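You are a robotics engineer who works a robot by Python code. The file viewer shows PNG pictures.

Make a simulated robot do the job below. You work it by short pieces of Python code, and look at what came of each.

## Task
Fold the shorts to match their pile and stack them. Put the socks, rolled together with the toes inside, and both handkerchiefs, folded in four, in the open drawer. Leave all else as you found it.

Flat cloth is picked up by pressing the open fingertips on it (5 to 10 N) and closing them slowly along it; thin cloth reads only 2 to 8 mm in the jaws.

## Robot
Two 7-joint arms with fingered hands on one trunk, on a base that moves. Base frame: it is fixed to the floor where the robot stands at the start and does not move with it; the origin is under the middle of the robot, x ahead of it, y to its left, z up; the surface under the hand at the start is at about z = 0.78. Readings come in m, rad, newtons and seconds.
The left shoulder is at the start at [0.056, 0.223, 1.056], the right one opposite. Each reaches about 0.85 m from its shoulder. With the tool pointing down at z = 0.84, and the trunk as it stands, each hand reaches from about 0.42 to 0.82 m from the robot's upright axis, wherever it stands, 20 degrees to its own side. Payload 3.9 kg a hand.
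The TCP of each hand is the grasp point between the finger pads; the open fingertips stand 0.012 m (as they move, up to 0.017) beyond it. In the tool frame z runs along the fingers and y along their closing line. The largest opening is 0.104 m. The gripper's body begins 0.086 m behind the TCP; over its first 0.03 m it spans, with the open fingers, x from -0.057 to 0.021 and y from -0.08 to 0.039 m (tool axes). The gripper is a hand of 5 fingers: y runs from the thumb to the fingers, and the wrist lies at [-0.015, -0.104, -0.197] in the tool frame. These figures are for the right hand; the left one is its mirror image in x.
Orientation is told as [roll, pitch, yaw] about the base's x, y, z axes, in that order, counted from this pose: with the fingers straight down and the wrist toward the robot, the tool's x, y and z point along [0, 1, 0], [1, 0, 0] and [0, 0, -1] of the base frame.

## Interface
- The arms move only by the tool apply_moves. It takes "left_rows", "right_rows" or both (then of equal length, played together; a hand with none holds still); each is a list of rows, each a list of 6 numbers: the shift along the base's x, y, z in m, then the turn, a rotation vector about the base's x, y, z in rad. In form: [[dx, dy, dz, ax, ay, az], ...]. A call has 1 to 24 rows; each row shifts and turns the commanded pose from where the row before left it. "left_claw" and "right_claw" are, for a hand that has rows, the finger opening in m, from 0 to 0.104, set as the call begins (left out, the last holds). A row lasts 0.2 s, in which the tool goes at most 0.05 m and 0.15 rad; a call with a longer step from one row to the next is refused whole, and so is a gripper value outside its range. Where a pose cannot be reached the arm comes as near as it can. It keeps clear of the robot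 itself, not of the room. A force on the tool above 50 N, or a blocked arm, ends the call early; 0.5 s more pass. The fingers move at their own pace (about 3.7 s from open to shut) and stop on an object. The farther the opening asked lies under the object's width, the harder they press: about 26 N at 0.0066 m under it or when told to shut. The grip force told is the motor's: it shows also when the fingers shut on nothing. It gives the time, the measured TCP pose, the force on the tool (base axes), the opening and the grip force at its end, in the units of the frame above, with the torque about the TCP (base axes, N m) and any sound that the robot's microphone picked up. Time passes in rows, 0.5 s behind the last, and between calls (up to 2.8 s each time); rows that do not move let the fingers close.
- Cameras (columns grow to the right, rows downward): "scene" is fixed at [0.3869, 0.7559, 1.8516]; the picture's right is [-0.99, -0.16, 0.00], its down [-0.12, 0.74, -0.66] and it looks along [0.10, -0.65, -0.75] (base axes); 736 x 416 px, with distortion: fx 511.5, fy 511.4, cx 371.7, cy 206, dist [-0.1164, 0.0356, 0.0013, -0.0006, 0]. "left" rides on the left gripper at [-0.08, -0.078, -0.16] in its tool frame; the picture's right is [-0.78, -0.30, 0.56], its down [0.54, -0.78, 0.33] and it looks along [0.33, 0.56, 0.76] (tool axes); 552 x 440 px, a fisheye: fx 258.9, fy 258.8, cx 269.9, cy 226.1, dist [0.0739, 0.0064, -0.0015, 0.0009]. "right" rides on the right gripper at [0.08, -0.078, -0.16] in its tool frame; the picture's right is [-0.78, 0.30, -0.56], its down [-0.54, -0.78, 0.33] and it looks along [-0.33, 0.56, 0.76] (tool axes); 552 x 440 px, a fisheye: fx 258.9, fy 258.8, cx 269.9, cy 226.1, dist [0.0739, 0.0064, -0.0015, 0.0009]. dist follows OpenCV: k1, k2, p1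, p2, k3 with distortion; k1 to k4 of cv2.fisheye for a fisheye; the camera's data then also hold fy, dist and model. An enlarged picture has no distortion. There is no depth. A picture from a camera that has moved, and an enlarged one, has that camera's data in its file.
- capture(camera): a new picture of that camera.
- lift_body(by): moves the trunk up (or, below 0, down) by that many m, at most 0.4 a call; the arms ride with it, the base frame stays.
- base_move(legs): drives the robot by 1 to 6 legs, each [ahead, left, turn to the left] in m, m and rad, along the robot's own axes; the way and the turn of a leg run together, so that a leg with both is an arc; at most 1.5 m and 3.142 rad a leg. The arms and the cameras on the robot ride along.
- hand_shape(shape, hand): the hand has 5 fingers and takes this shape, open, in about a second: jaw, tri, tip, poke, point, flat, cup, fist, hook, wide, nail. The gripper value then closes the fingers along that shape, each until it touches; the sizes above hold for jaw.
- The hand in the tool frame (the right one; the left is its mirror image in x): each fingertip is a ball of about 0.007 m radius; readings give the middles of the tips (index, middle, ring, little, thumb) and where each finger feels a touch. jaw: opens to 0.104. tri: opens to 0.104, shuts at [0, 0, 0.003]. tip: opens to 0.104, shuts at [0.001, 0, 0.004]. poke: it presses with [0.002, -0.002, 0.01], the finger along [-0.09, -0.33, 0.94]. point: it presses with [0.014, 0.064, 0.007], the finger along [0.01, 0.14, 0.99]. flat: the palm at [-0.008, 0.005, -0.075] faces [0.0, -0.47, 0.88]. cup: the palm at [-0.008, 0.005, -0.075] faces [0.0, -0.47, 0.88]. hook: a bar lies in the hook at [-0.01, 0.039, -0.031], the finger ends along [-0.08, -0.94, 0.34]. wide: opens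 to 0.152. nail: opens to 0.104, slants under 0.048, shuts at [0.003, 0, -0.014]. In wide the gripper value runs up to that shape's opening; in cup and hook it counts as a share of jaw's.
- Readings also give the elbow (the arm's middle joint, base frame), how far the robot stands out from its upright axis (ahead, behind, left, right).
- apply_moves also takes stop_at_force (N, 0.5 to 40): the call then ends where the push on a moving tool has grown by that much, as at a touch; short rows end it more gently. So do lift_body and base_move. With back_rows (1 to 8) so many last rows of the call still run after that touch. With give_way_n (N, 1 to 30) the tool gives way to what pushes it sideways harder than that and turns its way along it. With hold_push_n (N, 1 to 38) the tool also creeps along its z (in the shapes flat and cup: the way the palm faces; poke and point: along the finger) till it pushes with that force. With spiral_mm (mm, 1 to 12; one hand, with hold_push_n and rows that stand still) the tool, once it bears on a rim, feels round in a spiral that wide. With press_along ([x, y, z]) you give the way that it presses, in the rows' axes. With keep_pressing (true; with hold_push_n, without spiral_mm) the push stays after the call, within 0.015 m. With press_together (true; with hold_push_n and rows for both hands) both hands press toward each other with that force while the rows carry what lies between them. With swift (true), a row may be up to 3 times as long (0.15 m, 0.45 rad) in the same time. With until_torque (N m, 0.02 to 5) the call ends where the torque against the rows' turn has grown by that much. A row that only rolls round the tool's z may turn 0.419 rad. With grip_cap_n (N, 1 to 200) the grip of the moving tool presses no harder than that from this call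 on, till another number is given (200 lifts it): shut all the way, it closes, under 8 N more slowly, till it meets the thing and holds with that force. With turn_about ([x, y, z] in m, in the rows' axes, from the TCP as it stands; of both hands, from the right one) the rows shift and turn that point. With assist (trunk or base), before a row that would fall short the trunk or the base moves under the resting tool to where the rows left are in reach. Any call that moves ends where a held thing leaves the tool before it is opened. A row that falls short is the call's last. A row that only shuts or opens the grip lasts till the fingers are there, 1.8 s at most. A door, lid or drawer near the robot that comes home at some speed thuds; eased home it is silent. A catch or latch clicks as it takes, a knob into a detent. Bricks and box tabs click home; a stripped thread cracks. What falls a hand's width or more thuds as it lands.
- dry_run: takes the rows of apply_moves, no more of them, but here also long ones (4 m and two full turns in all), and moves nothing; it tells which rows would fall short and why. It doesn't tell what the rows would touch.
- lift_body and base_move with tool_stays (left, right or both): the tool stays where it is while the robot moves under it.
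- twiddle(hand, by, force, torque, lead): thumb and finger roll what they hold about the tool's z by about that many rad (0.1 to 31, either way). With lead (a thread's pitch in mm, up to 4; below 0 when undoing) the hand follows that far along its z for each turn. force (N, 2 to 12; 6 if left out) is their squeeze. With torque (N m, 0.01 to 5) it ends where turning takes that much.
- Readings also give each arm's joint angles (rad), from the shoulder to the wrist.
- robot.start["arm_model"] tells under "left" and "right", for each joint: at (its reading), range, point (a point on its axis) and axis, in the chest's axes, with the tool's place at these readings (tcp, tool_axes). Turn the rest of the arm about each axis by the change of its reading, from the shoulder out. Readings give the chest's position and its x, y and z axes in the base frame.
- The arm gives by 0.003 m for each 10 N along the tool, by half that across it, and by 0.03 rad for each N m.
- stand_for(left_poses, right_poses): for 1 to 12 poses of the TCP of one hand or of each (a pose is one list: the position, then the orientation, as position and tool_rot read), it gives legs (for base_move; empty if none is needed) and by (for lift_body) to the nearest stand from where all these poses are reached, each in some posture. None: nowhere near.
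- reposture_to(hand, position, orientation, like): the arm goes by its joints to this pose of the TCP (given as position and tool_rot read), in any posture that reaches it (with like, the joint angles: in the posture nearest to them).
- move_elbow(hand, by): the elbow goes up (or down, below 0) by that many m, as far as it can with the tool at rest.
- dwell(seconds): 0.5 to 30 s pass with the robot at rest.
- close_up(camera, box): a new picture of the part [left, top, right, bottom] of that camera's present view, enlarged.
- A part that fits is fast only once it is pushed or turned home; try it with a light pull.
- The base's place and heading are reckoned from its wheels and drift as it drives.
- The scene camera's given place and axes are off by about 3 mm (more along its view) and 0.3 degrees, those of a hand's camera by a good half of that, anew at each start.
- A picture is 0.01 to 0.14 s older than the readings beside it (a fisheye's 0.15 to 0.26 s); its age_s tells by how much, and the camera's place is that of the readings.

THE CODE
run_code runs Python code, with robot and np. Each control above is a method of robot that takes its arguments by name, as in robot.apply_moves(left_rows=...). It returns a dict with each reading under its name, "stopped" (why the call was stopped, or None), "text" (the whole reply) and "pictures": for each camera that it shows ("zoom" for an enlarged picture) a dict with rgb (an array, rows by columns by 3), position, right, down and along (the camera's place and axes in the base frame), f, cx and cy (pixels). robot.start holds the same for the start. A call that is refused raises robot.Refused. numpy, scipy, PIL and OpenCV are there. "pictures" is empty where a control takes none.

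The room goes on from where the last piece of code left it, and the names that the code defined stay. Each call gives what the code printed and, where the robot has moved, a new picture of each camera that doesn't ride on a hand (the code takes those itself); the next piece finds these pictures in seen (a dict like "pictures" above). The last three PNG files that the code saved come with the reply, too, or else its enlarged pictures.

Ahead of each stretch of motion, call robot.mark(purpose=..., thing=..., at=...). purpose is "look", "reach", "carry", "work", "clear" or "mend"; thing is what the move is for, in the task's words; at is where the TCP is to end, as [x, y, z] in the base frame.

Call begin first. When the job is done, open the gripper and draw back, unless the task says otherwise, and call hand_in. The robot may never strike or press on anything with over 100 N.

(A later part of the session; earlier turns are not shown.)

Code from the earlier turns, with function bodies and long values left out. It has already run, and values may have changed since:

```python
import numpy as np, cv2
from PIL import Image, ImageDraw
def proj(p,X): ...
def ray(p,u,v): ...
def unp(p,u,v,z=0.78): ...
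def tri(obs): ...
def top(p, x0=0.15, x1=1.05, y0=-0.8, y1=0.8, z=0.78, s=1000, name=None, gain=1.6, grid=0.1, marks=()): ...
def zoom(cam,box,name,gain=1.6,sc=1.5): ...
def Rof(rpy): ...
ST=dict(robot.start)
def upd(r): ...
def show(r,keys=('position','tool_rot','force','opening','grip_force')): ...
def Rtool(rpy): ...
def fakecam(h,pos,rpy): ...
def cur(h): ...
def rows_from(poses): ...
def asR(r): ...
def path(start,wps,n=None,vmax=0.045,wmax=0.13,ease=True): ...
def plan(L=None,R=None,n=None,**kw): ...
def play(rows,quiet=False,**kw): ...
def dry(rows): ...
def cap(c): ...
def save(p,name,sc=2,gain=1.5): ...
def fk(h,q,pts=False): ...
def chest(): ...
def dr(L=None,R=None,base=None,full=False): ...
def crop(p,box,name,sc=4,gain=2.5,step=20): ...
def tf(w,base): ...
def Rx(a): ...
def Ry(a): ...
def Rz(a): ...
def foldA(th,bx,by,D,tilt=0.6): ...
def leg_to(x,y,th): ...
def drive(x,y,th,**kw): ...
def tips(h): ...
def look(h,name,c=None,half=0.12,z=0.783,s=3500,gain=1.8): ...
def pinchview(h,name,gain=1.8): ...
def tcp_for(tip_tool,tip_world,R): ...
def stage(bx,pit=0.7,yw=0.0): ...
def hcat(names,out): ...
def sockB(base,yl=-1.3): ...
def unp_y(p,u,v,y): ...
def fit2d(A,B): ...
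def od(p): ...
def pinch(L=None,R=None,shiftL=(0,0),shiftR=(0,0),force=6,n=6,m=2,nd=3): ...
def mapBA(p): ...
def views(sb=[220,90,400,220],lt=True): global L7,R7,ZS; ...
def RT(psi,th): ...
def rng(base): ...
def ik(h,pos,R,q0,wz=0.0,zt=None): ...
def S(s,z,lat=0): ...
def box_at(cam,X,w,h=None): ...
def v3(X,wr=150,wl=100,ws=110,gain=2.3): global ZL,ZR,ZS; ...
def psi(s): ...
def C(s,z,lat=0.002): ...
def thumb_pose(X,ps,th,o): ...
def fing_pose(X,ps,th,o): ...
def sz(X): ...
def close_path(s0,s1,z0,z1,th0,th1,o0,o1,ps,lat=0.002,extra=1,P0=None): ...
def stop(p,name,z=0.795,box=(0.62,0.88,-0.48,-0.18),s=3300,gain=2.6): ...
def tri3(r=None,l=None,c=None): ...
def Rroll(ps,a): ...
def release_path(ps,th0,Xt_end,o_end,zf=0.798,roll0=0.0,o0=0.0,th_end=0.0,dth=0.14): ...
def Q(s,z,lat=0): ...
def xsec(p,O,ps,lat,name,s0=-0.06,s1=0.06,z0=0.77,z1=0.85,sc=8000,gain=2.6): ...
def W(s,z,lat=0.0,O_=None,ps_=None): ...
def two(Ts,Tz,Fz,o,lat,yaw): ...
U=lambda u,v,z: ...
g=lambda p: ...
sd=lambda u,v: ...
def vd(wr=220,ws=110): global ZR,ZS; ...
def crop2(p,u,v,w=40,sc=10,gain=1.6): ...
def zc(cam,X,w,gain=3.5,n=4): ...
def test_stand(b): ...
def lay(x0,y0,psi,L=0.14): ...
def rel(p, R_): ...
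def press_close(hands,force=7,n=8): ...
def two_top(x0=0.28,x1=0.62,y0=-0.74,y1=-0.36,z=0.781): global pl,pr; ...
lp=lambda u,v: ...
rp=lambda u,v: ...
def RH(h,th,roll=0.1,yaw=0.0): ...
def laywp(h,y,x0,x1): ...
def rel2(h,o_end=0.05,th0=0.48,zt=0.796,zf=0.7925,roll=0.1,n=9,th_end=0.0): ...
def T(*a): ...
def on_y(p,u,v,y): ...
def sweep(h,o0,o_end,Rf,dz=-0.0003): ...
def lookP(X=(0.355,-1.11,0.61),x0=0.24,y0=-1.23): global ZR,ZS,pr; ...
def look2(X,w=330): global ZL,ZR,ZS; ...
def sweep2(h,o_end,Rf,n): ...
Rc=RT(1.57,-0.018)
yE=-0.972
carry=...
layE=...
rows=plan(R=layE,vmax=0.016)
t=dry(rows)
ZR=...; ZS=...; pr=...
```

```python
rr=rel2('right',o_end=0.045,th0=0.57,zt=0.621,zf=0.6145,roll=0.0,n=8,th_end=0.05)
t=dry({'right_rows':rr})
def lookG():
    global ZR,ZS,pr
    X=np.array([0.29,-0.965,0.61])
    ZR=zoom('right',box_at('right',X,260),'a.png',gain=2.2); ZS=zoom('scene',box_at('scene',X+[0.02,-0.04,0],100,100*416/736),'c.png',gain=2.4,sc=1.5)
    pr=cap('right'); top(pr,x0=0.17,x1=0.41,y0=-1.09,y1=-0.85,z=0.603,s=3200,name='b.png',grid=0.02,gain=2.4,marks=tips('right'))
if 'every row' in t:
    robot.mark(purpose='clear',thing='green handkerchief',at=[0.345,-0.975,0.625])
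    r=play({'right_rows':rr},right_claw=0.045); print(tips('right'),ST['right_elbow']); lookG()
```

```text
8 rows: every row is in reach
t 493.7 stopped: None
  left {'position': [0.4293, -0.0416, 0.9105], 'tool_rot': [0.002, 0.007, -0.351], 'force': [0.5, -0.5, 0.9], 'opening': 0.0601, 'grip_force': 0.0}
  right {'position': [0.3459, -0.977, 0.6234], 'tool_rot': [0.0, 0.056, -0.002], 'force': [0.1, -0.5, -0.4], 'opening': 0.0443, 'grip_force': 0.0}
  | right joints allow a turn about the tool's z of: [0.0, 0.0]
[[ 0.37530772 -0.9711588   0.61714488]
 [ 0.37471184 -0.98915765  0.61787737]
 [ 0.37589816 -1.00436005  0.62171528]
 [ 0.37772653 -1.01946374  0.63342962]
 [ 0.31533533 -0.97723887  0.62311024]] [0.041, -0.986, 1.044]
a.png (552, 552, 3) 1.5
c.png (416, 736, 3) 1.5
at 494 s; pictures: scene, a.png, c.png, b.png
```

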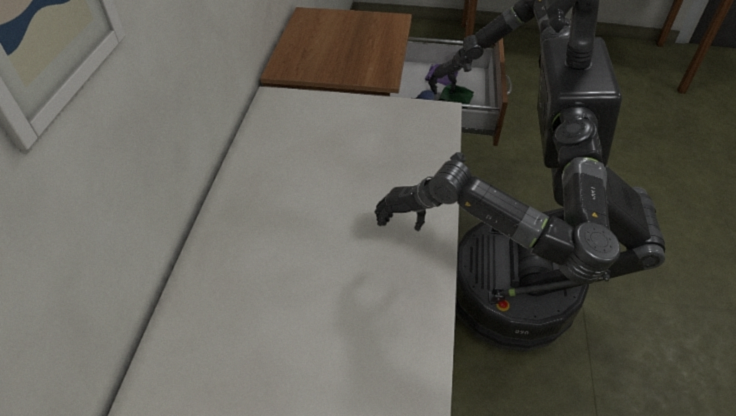

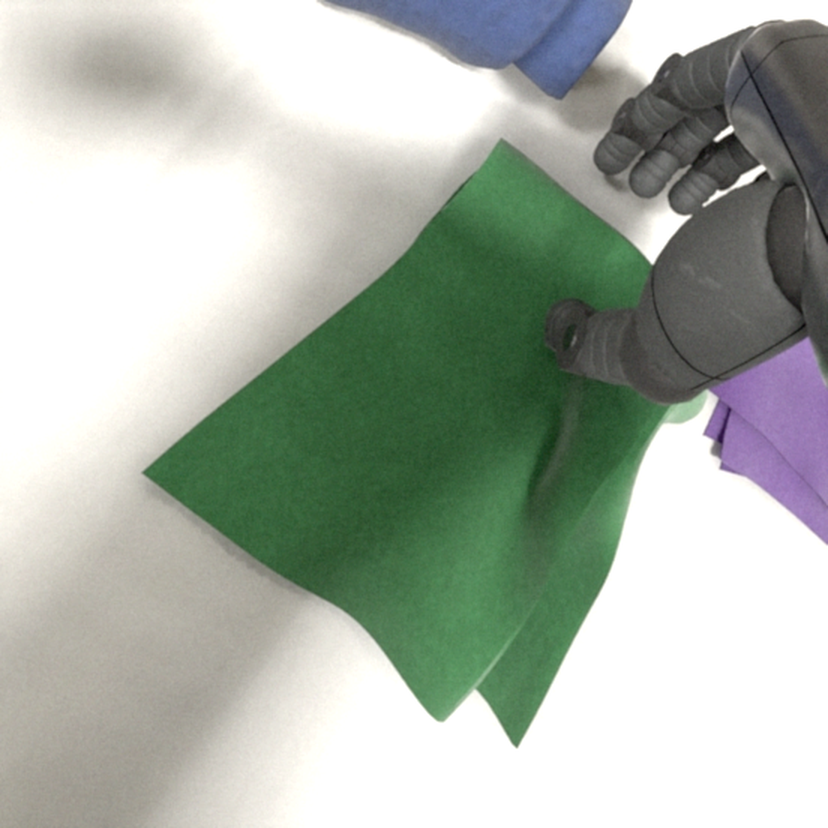

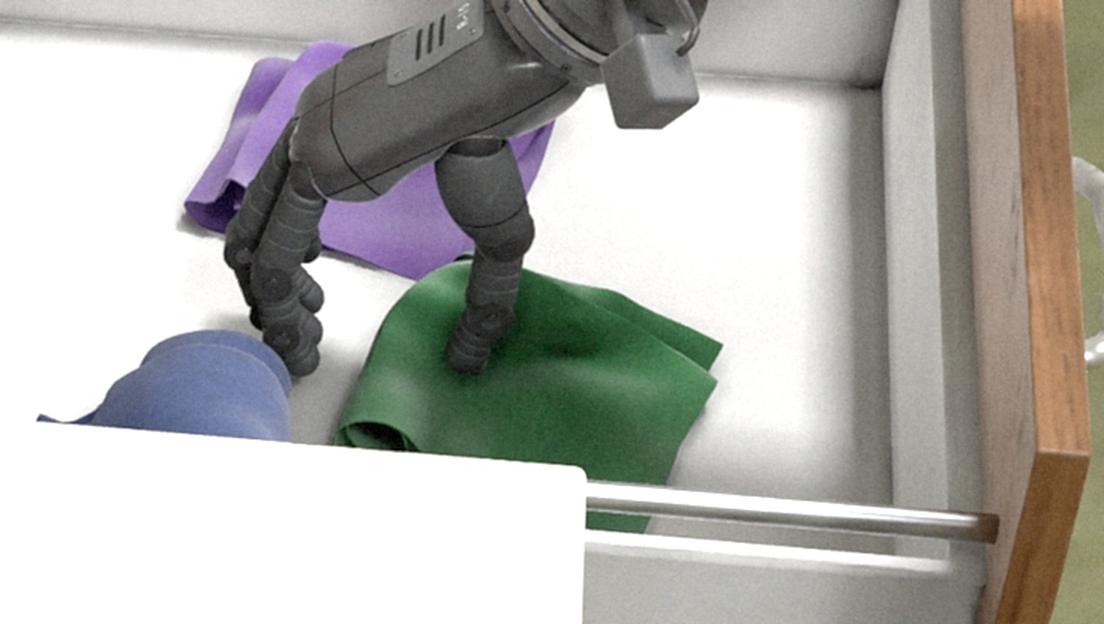

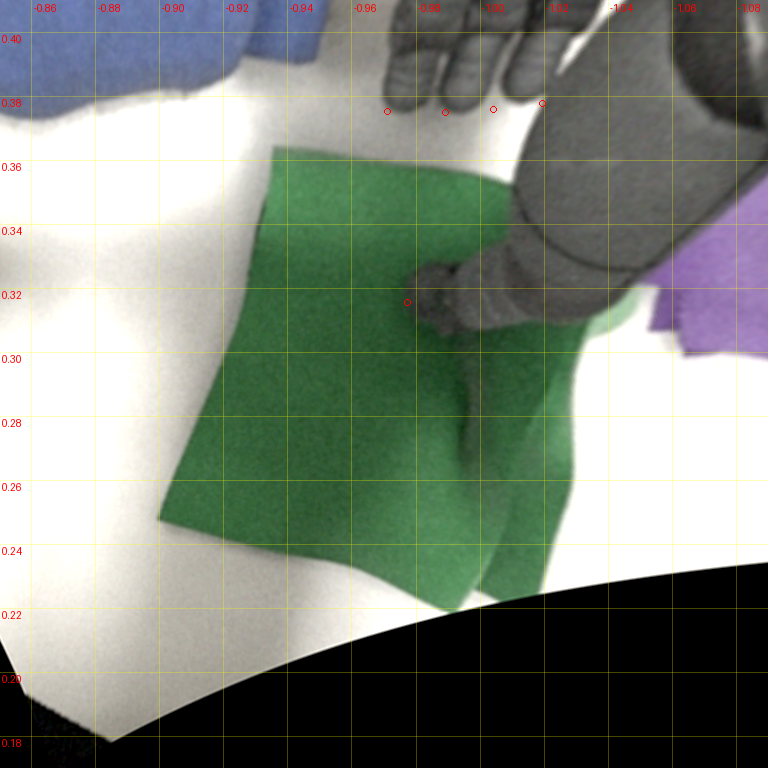

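```python
robot.mark(purpose='clear',thing='green handkerchief',at=[0.335,-0.985,0.72])
rows=plan(R=[((0.347,-0.978,0.665),RT(0,0.08)),((0.335,-0.99,0.72),RT(0,0.16))],vmax=0.02); t=dry(rows)
if 'every row' in t:
    r=play(rows); lookG()
```

```text
6 rows: every row is in reach
t 496.6 stopped: None
  left {'position': [0.4292, -0.0417, 0.9106], 'tool_rot': [0.002, 0.007, -0.351], 'force': [0.4, -0.6, 1.1], 'opening': 0.0601, 'grip_force': 0.0}
  right {'position': [0.3357, -0.9902, 0.7196], 'tool_rot': [0.002, 0.161, -0.002], 'force': [0.1, -0.4, -0.8], 'opening': 0.0443, 'grip_force': 0.1}
  | right joints allow a turn about the tool's z of: [2.967, -2.793]
a.png (552, 552, 3) 1.5
c.png (416, 736, 3) 1.5
at 497 s; pictures: scene, a.png, c.png, b.png
```

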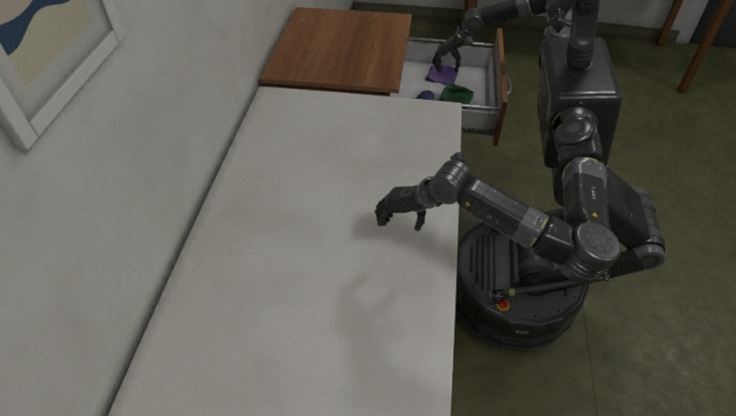

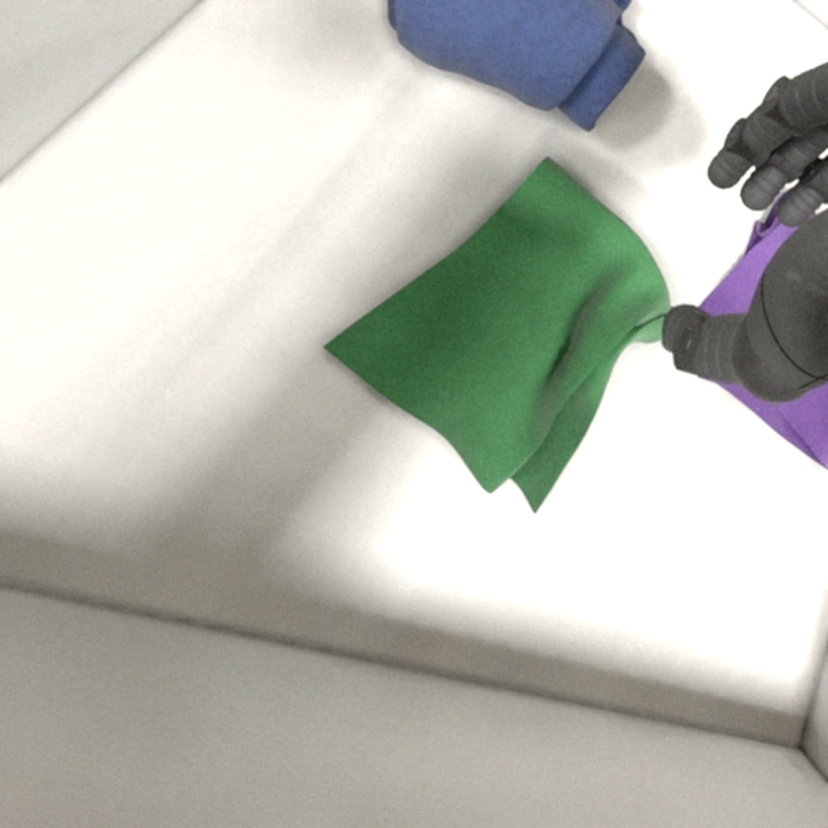

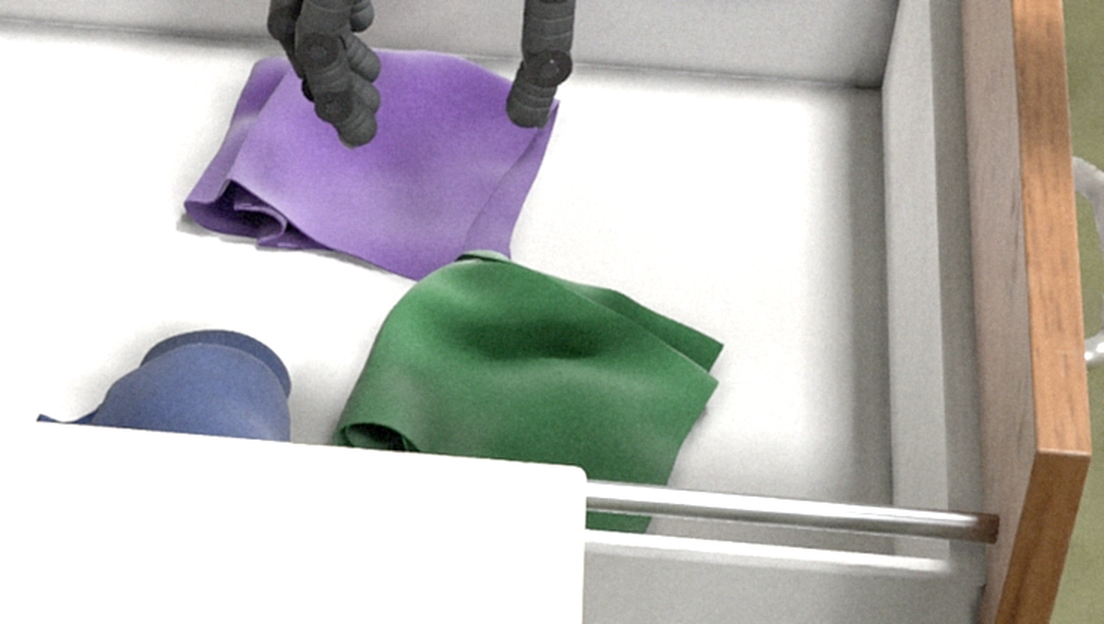

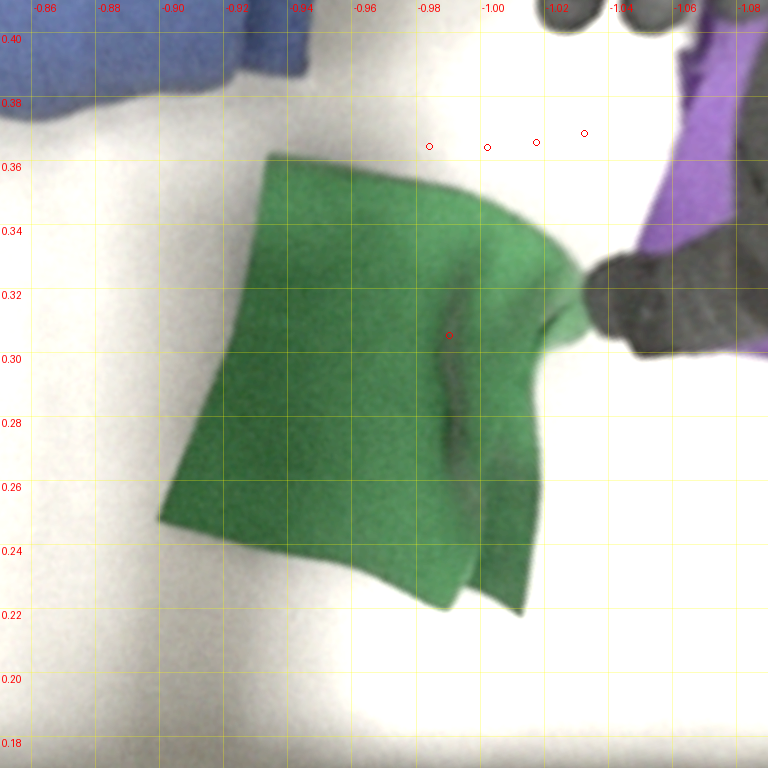

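```python
s=1.5; ZSo=od(ZS)
pts={'far corner':((535,512),(722,345)),'upper tip':((491,491),(718,380)),'kink':((603,398),(612,291)),'peak':((655,342),(500,256)),'peak2':((668,315),(460,260)),'near fold':((547,157),(336,436))}
for k,(a,b) in pts.items(): 
    X,e=tri([(ZR,a[0]/s,a[1]/s),(ZSo,b[0]/s,b[1]/s)]); print(k,np.round(X,4),e)
a=zc('right',[0.30,-1.0,0.62],110,gain=3.6); Image.fromarray(a).resize((900,900),Image.LANCZOS).save('a.png')
a=zc('scene',[0.29,-1.0,0.62],42,gain=3.6); Image.fromarray(a).resize((1472,832),Image.LANCZOS).save('c.png')
```

```text
far corner [ 0.2217 -1.0094  0.6142] [array([ 1.1, -3.5]), array([ 3.5, -0.8])]
upper tip [ 0.2233 -0.9876  0.6139] [array([ 1.1, -2.9]), array([ 2.8, -0.6])]
kink [ 0.2696 -1.0083  0.6342] [array([-1.7,  3.3]), array([-3.9, -0.5])]
peak [ 0.3061 -1.02    0.6365] [array([ 3.1, -4.9]), array([6.7, 1.7])]
peak2 [ 0.3205 -1.0233  0.6305] [array([ 3.3, -4.5]), array([6.7, 2.3])]
near fold [ 0.3619 -0.9348  0.6111] [array([ 2.2, -2.2]), array([3.7, 1.6])]
at 497 s; pictures: a.png, c.png
```

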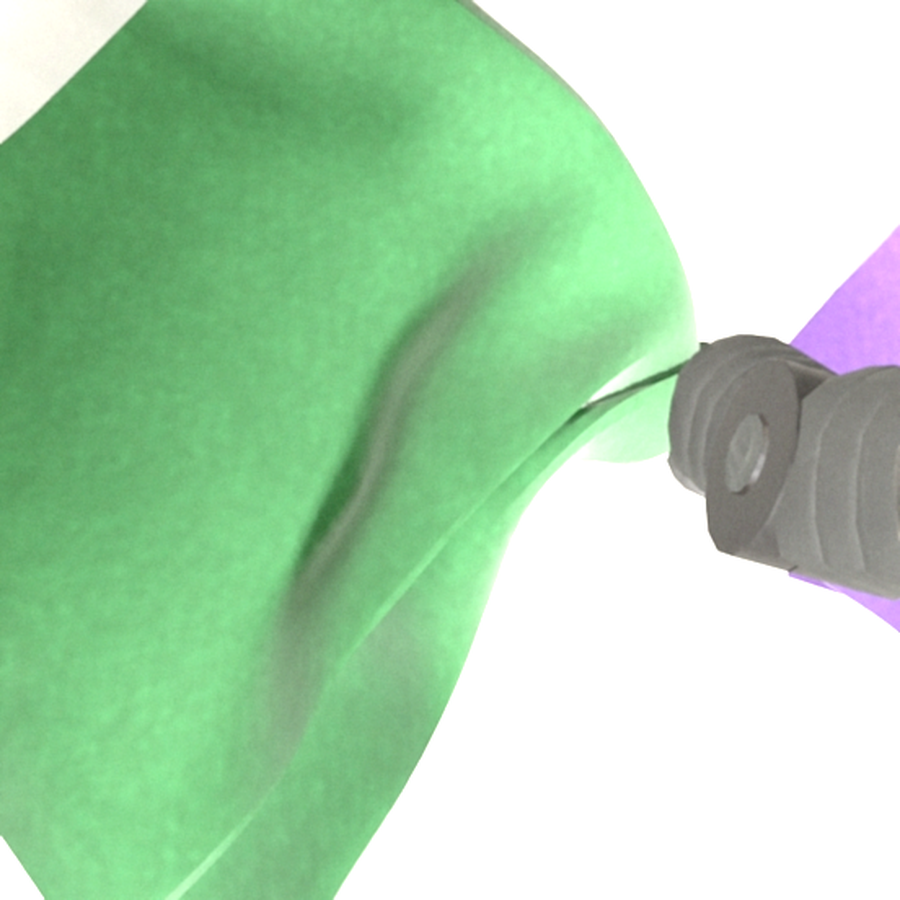

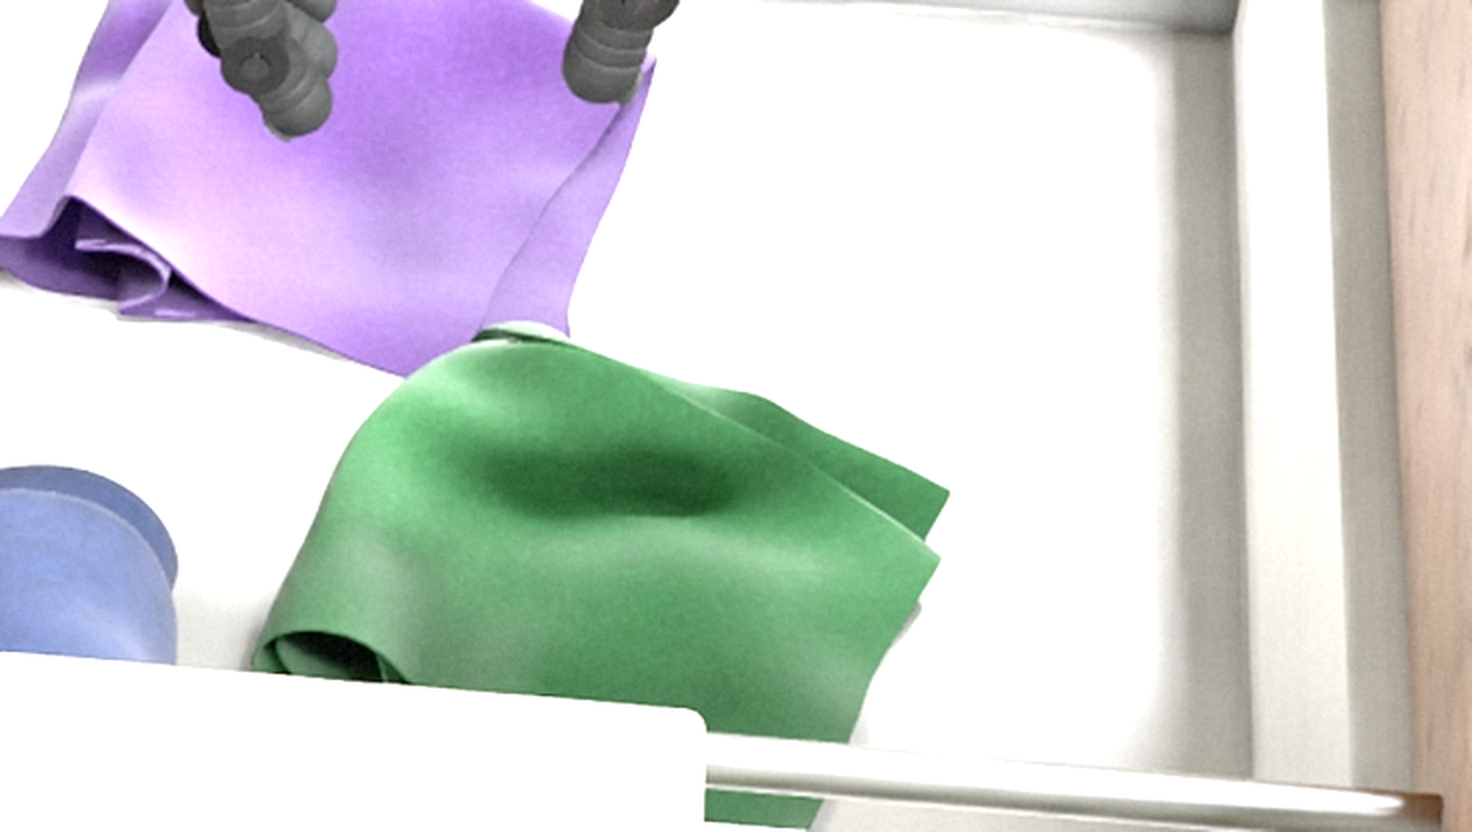

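```python
Rg=Rz(-0.2)*Rx(-0.55)*Ry(0.04)
robot.mark(purpose='work',thing='green handkerchief (pat the fold flat)',at=[0.29,-1.012,0.62])
wp=[((0.31,-0.99,0.69),Rz(-0.12)*Rx(-0.33)*Ry(0.09)),((0.292,-0.992,0.66),Rg)]
rows=plan(R=wp,n=7); t=dry(rows); print(dr(R=wp+[((0.29,-1.012,0.617),Rg),((0.29,-1.01,0.70),Rg)]))
if 'every row' in t:
    r=play(rows); print(tips('right'),ST['right_elbow'])
    X=np.array([0.29,-0.965,0.61])
    ZR=zoom('right',box_at('right',X,260),'a.png',gain=2.6); ZS=zoom('scene',box_at('scene',X+[-0.03,0,0.06],140,140*416/736),'c.png',gain=2.2,sc=1.5)
```

```text
7 rows: every row is in reach
every row is in reach
t 498.4 stopped: None
  left {'position': [0.4293, -0.0415, 0.9105], 'tool_rot': [0.002, 0.007, -0.351], 'force': [0.7, -0.4, 1.0], 'opening': 0.0601, 'grip_force': 0.0}
  right {'position': [0.2925, -0.9919, 0.6595], 'tool_rot': [-0.553, 0.028, -0.216], 'force': [1.2, 1.6, -0.1], 'opening': 0.0443, 'grip_force': 0.1}
  | right joints allow a turn about the tool's z of: [1.92, -4.014]
[[ 0.3218649  -0.99567687  0.65165795]
 [ 0.31834986 -1.01021072  0.66172083]
 [ 0.31730217 -1.02112585  0.67299081]
 [ 0.31753972 -1.02798774  0.69092257]
 [ 0.26239833 -0.98663183  0.65881016]] [0.02, -0.986, 1.046]
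a.png (552, 552, 3) 1.5
c.png (416, 736, 3) 1.5
at 498 s; pictures: scene, a.png, c.png
```

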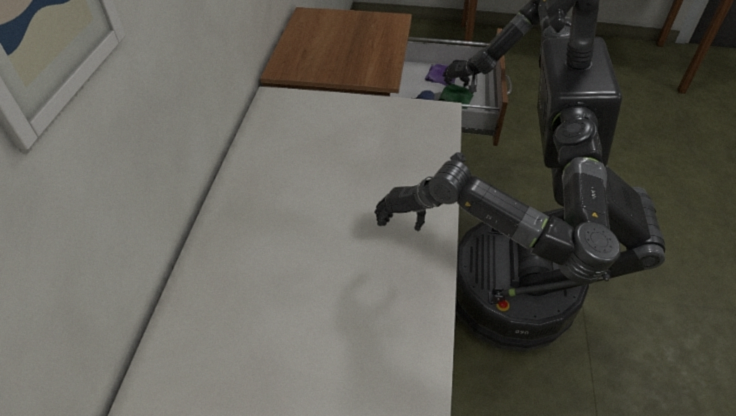

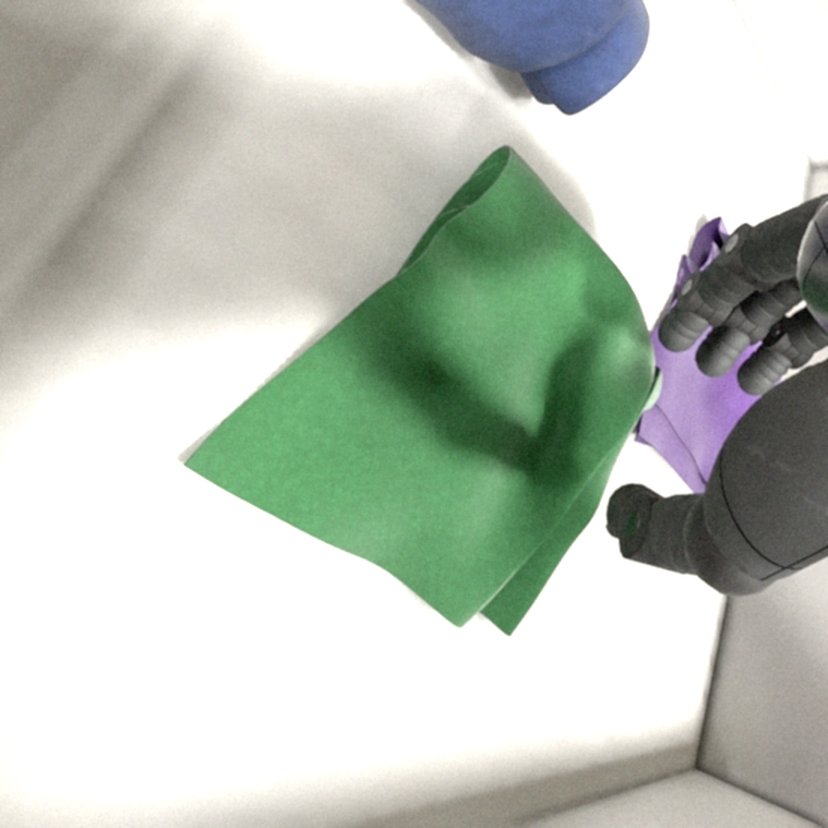

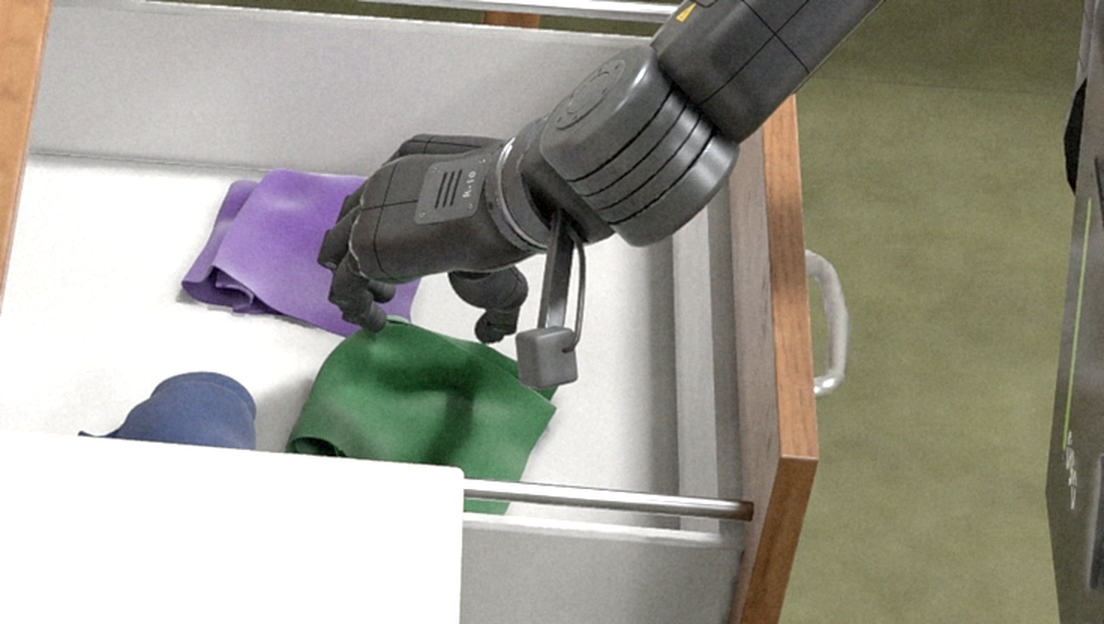

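```python
Rg2=Rz(-0.2)*Rx(-0.55)*Ry(-0.01)
rows=plan(R=[((0.288,-1.0,0.638),Rg),((0.286,-1.014,0.62),Rg2)],n=6); t=dry(rows)
if 'every row' in t:
    r=play(rows,stop_at_force=3.0); print(tips('right'),ST['right_elbow'])
    X=np.array([0.29,-0.965,0.61])
    ZR=zoom('right',box_at('right',X,300),'a.png',gain=2.6); ZS=zoom('scene',box_at('scene',X+[-0.03,0,0.06],140,140*416/736),'c.png',gain=2.2,sc=1.5)
    a=zc('right',[0.27,-0.92,0.605],150,gain=4.0); Image.fromarray(a).resize((900,900),Image.LANCZOS).save('b.png')
```

```text
6 rows: every row is in reach
t 500.7 stopped: None
  left {'position': [0.4292, -0.0415, 0.9105], 'tool_rot': [0.002, 0.007, -0.351], 'force': [0.6, -0.4, 0.9], 'opening': 0.0601, 'grip_force': 0.1}
  right {'position': [0.2855, -1.0134, 0.6206], 'tool_rot': [-0.55, -0.002, -0.196], 'force': [1.3, 2.1, 0.1], 'opening': 0.0443, 'grip_force': 0.1}
  | right joints allow a turn about the tool's z of: [2.094, -0.524]
[[ 0.31515635 -1.01661145  0.61365395]
 [ 0.31163098 -1.03118346  0.62365786]
 [ 0.3104631  -1.04208463  0.63492953]
 [ 0.31029904 -1.04888836  0.65288426]
 [ 0.25533368 -1.00873704  0.61899076]] [0.04, -0.986, 1.041]
a.png (552, 552, 3) 1.5
c.png (416, 736, 3) 1.5
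at 501 s; pictures: scene, a.png, c.png, b.png
```

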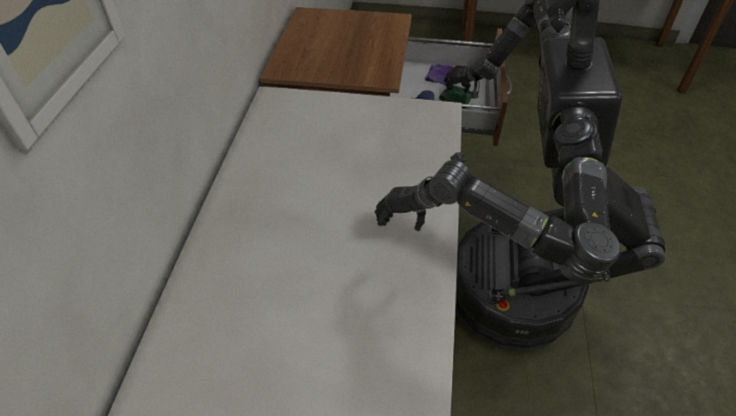

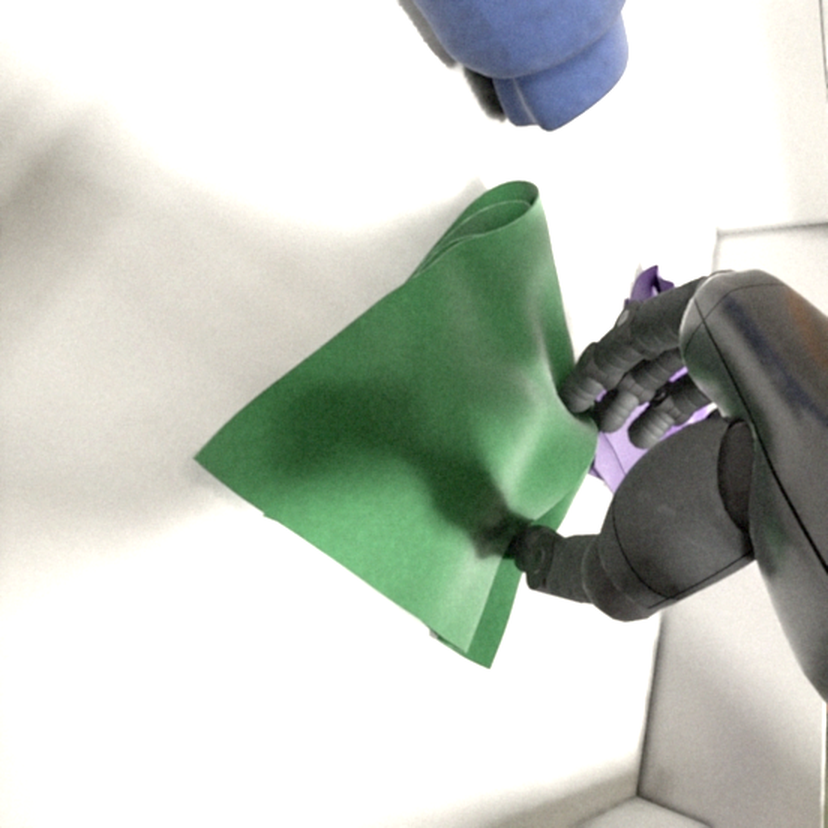

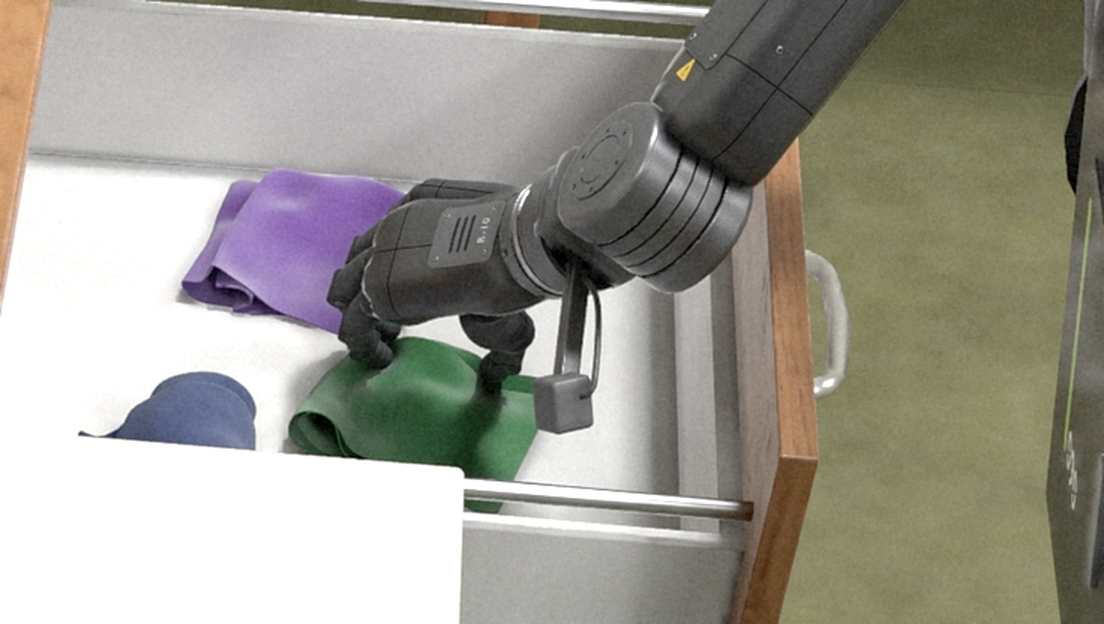

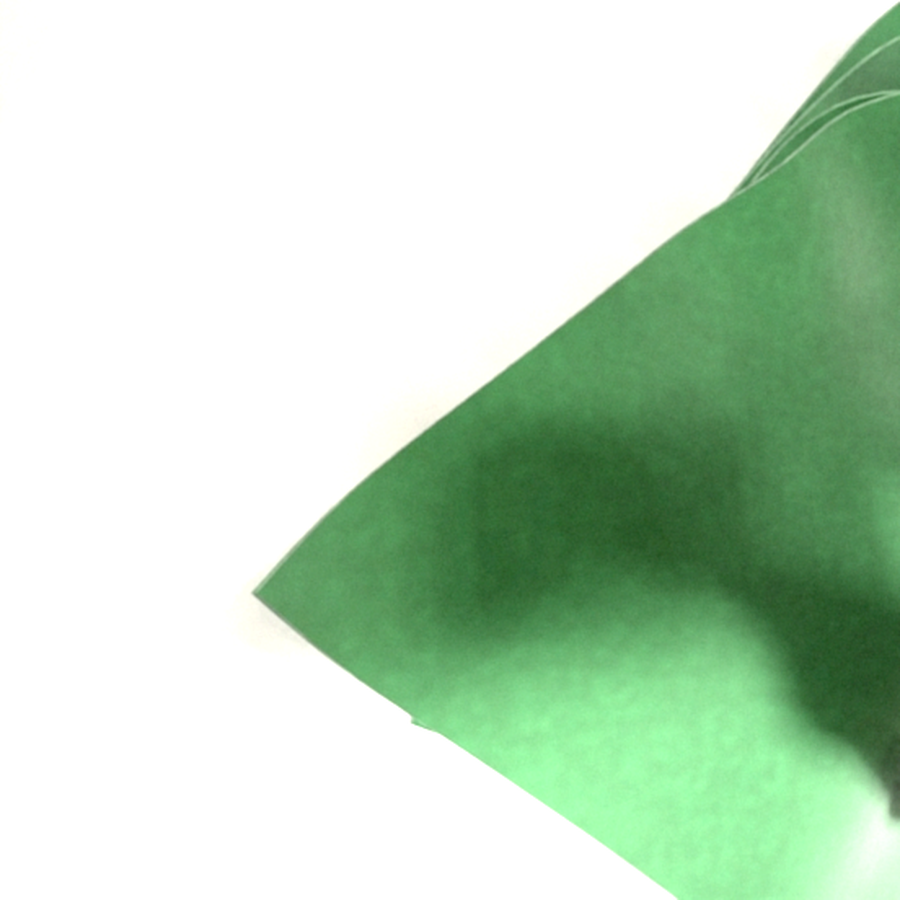

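```python
r=upd(robot.apply_moves(right_rows=[[0,-0.001,-0.002,0,0,0]]*2+[[0,0,-0.001,0,0,0]],stop_at_force=3.0)); show(r)
robot.mark(purpose='clear',thing='green handkerchief',at=[0.32,-1.0,0.73])
rows=plan(R=[((0.287,-1.012,0.655),Rg2),((0.32,-1.0,0.73),Rz(-0.1)*Rx(-0.2)*Ry(0.12))],vmax=0.025); t=dry(rows)
if 'every row' in t:
    r=play(rows); lookG()
```

```text
t 501.5 stopped: None
  left {'position': [0.4291, -0.0413, 0.9105], 'tool_rot': [0.002, 0.007, -0.351], 'force': [0.8, -0.5, 0.9], 'opening': 0.0601, 'grip_force': 0.2}
  right {'position': [0.2864, -1.0156, 0.6165], 'tool_rot': [-0.55, -0.004, -0.194], 'force': [1.5, 2.4, 1.6], 'opening': 0.0443, 'grip_force': 0.0}
  | right joints allow a turn about the tool's z of: [2.269, -0.524]
6 rows: every row is in reach
t 503.2 stopped: None
  left {'position': [0.4291, -0.0417, 0.9106], 'tool_rot': [0.002, 0.007, -0.351], 'force': [0.3, -0.5, 0.8], 'opening': 0.0601, 'grip_force': 0.0}
  right {'position': [0.3195, -1.0002, 0.7292], 'tool_rot': [-0.199, 0.117, -0.124], 'force': [0.3, 0.6, -0.3], 'opening': 0.0443, 'grip_force': 0.0}
  | right joints allow a turn about the tool's z of: [2.618, -3.142]
a.png (552, 552, 3) 1.5
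c.png (416, 736, 3) 1.5
at 503 s; pictures: scene, a.png, c.png, b.png
```

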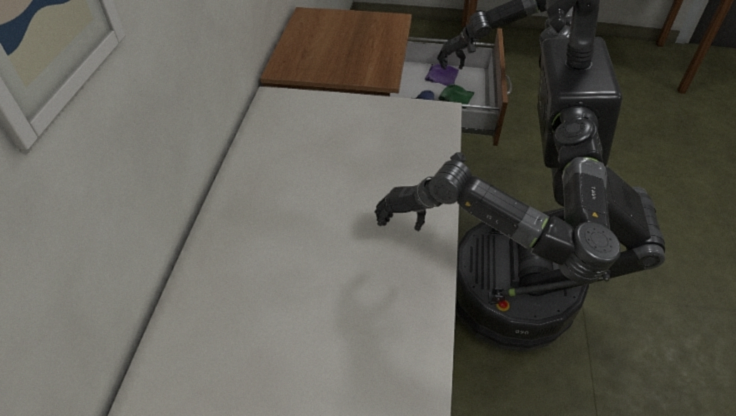

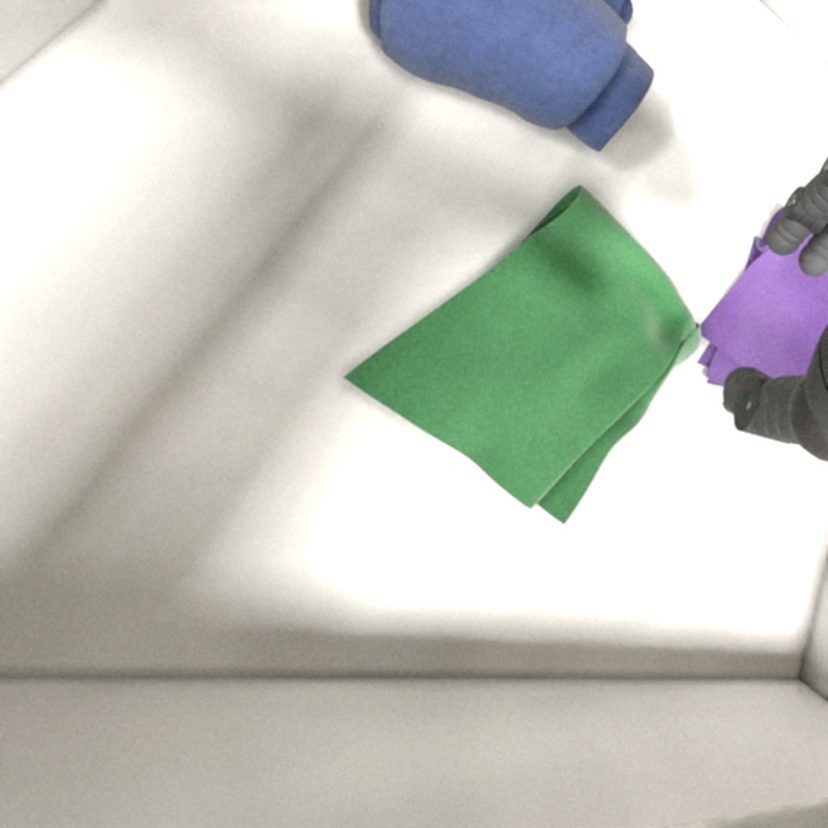

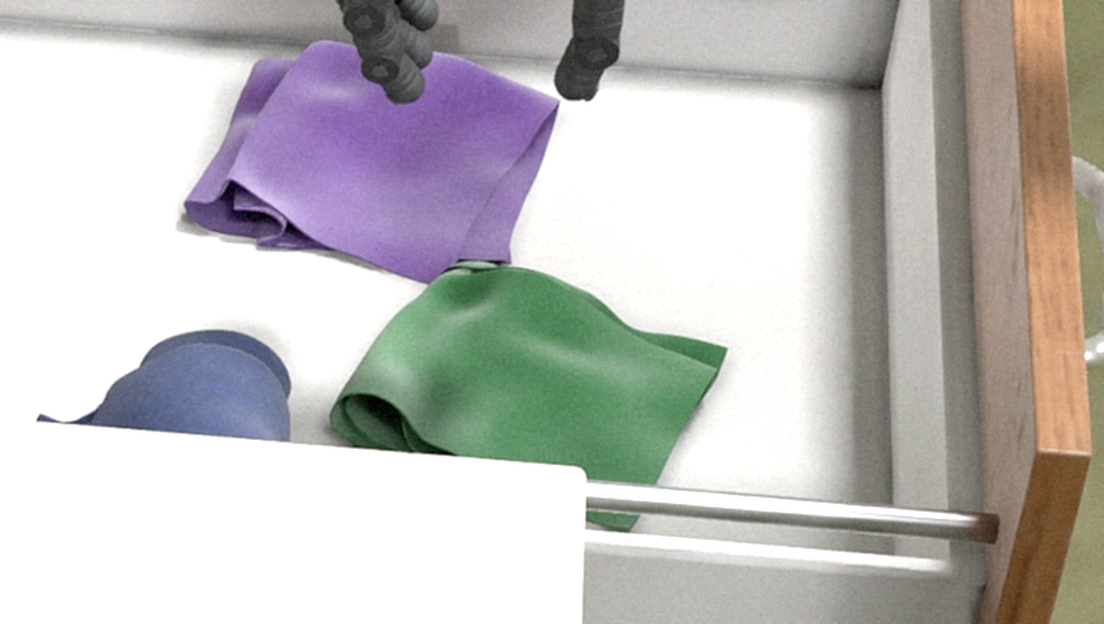

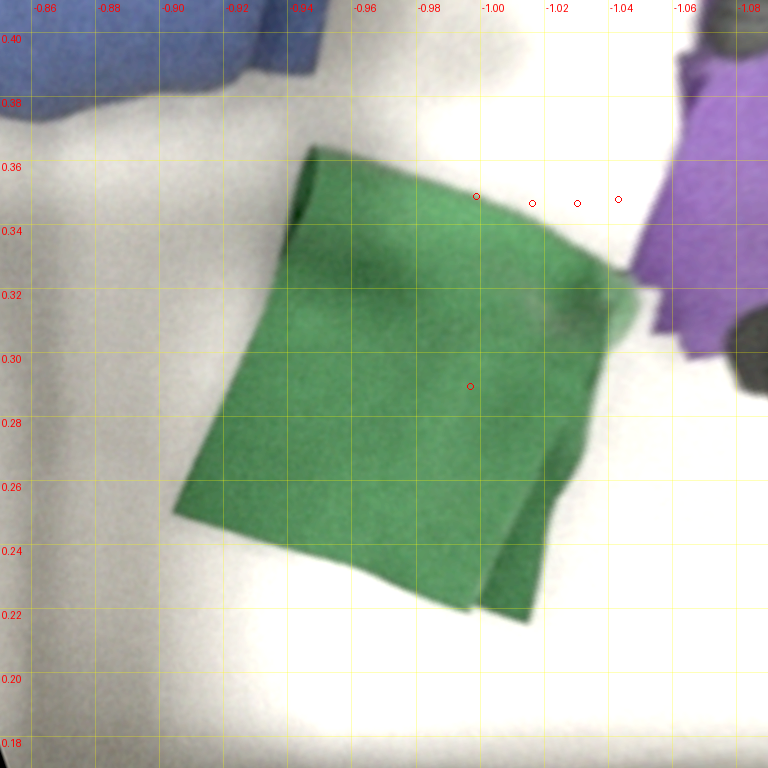

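```python
X=np.array([0.30,-0.98,0.61])
def zz(cam,X,w,gain,name,size):
    b=box_at(cam,X,w); ps=[robot.close_up(camera=cam,box=b)['pictures']['zoom'] for _ in range(4)]
    a=np.mean([p['rgb'].astype(float) for p in ps],0); a=(255*np.clip(a/255.*gain,0,1)**0.8).astype(np.uint8)
    Image.fromarray(a).resize((int(a.shape[1]*size),int(a.shape[0]*size)),Image.LANCZOS).save(name); return ps[0]
ZR=zz('right',X,130,3.2,'a.png',2); ZS=zz('scene',X+[0,-0.01,0],44,3.2,'c.png',2)
```

```text
at 503 s; pictures: a.png, c.png
```

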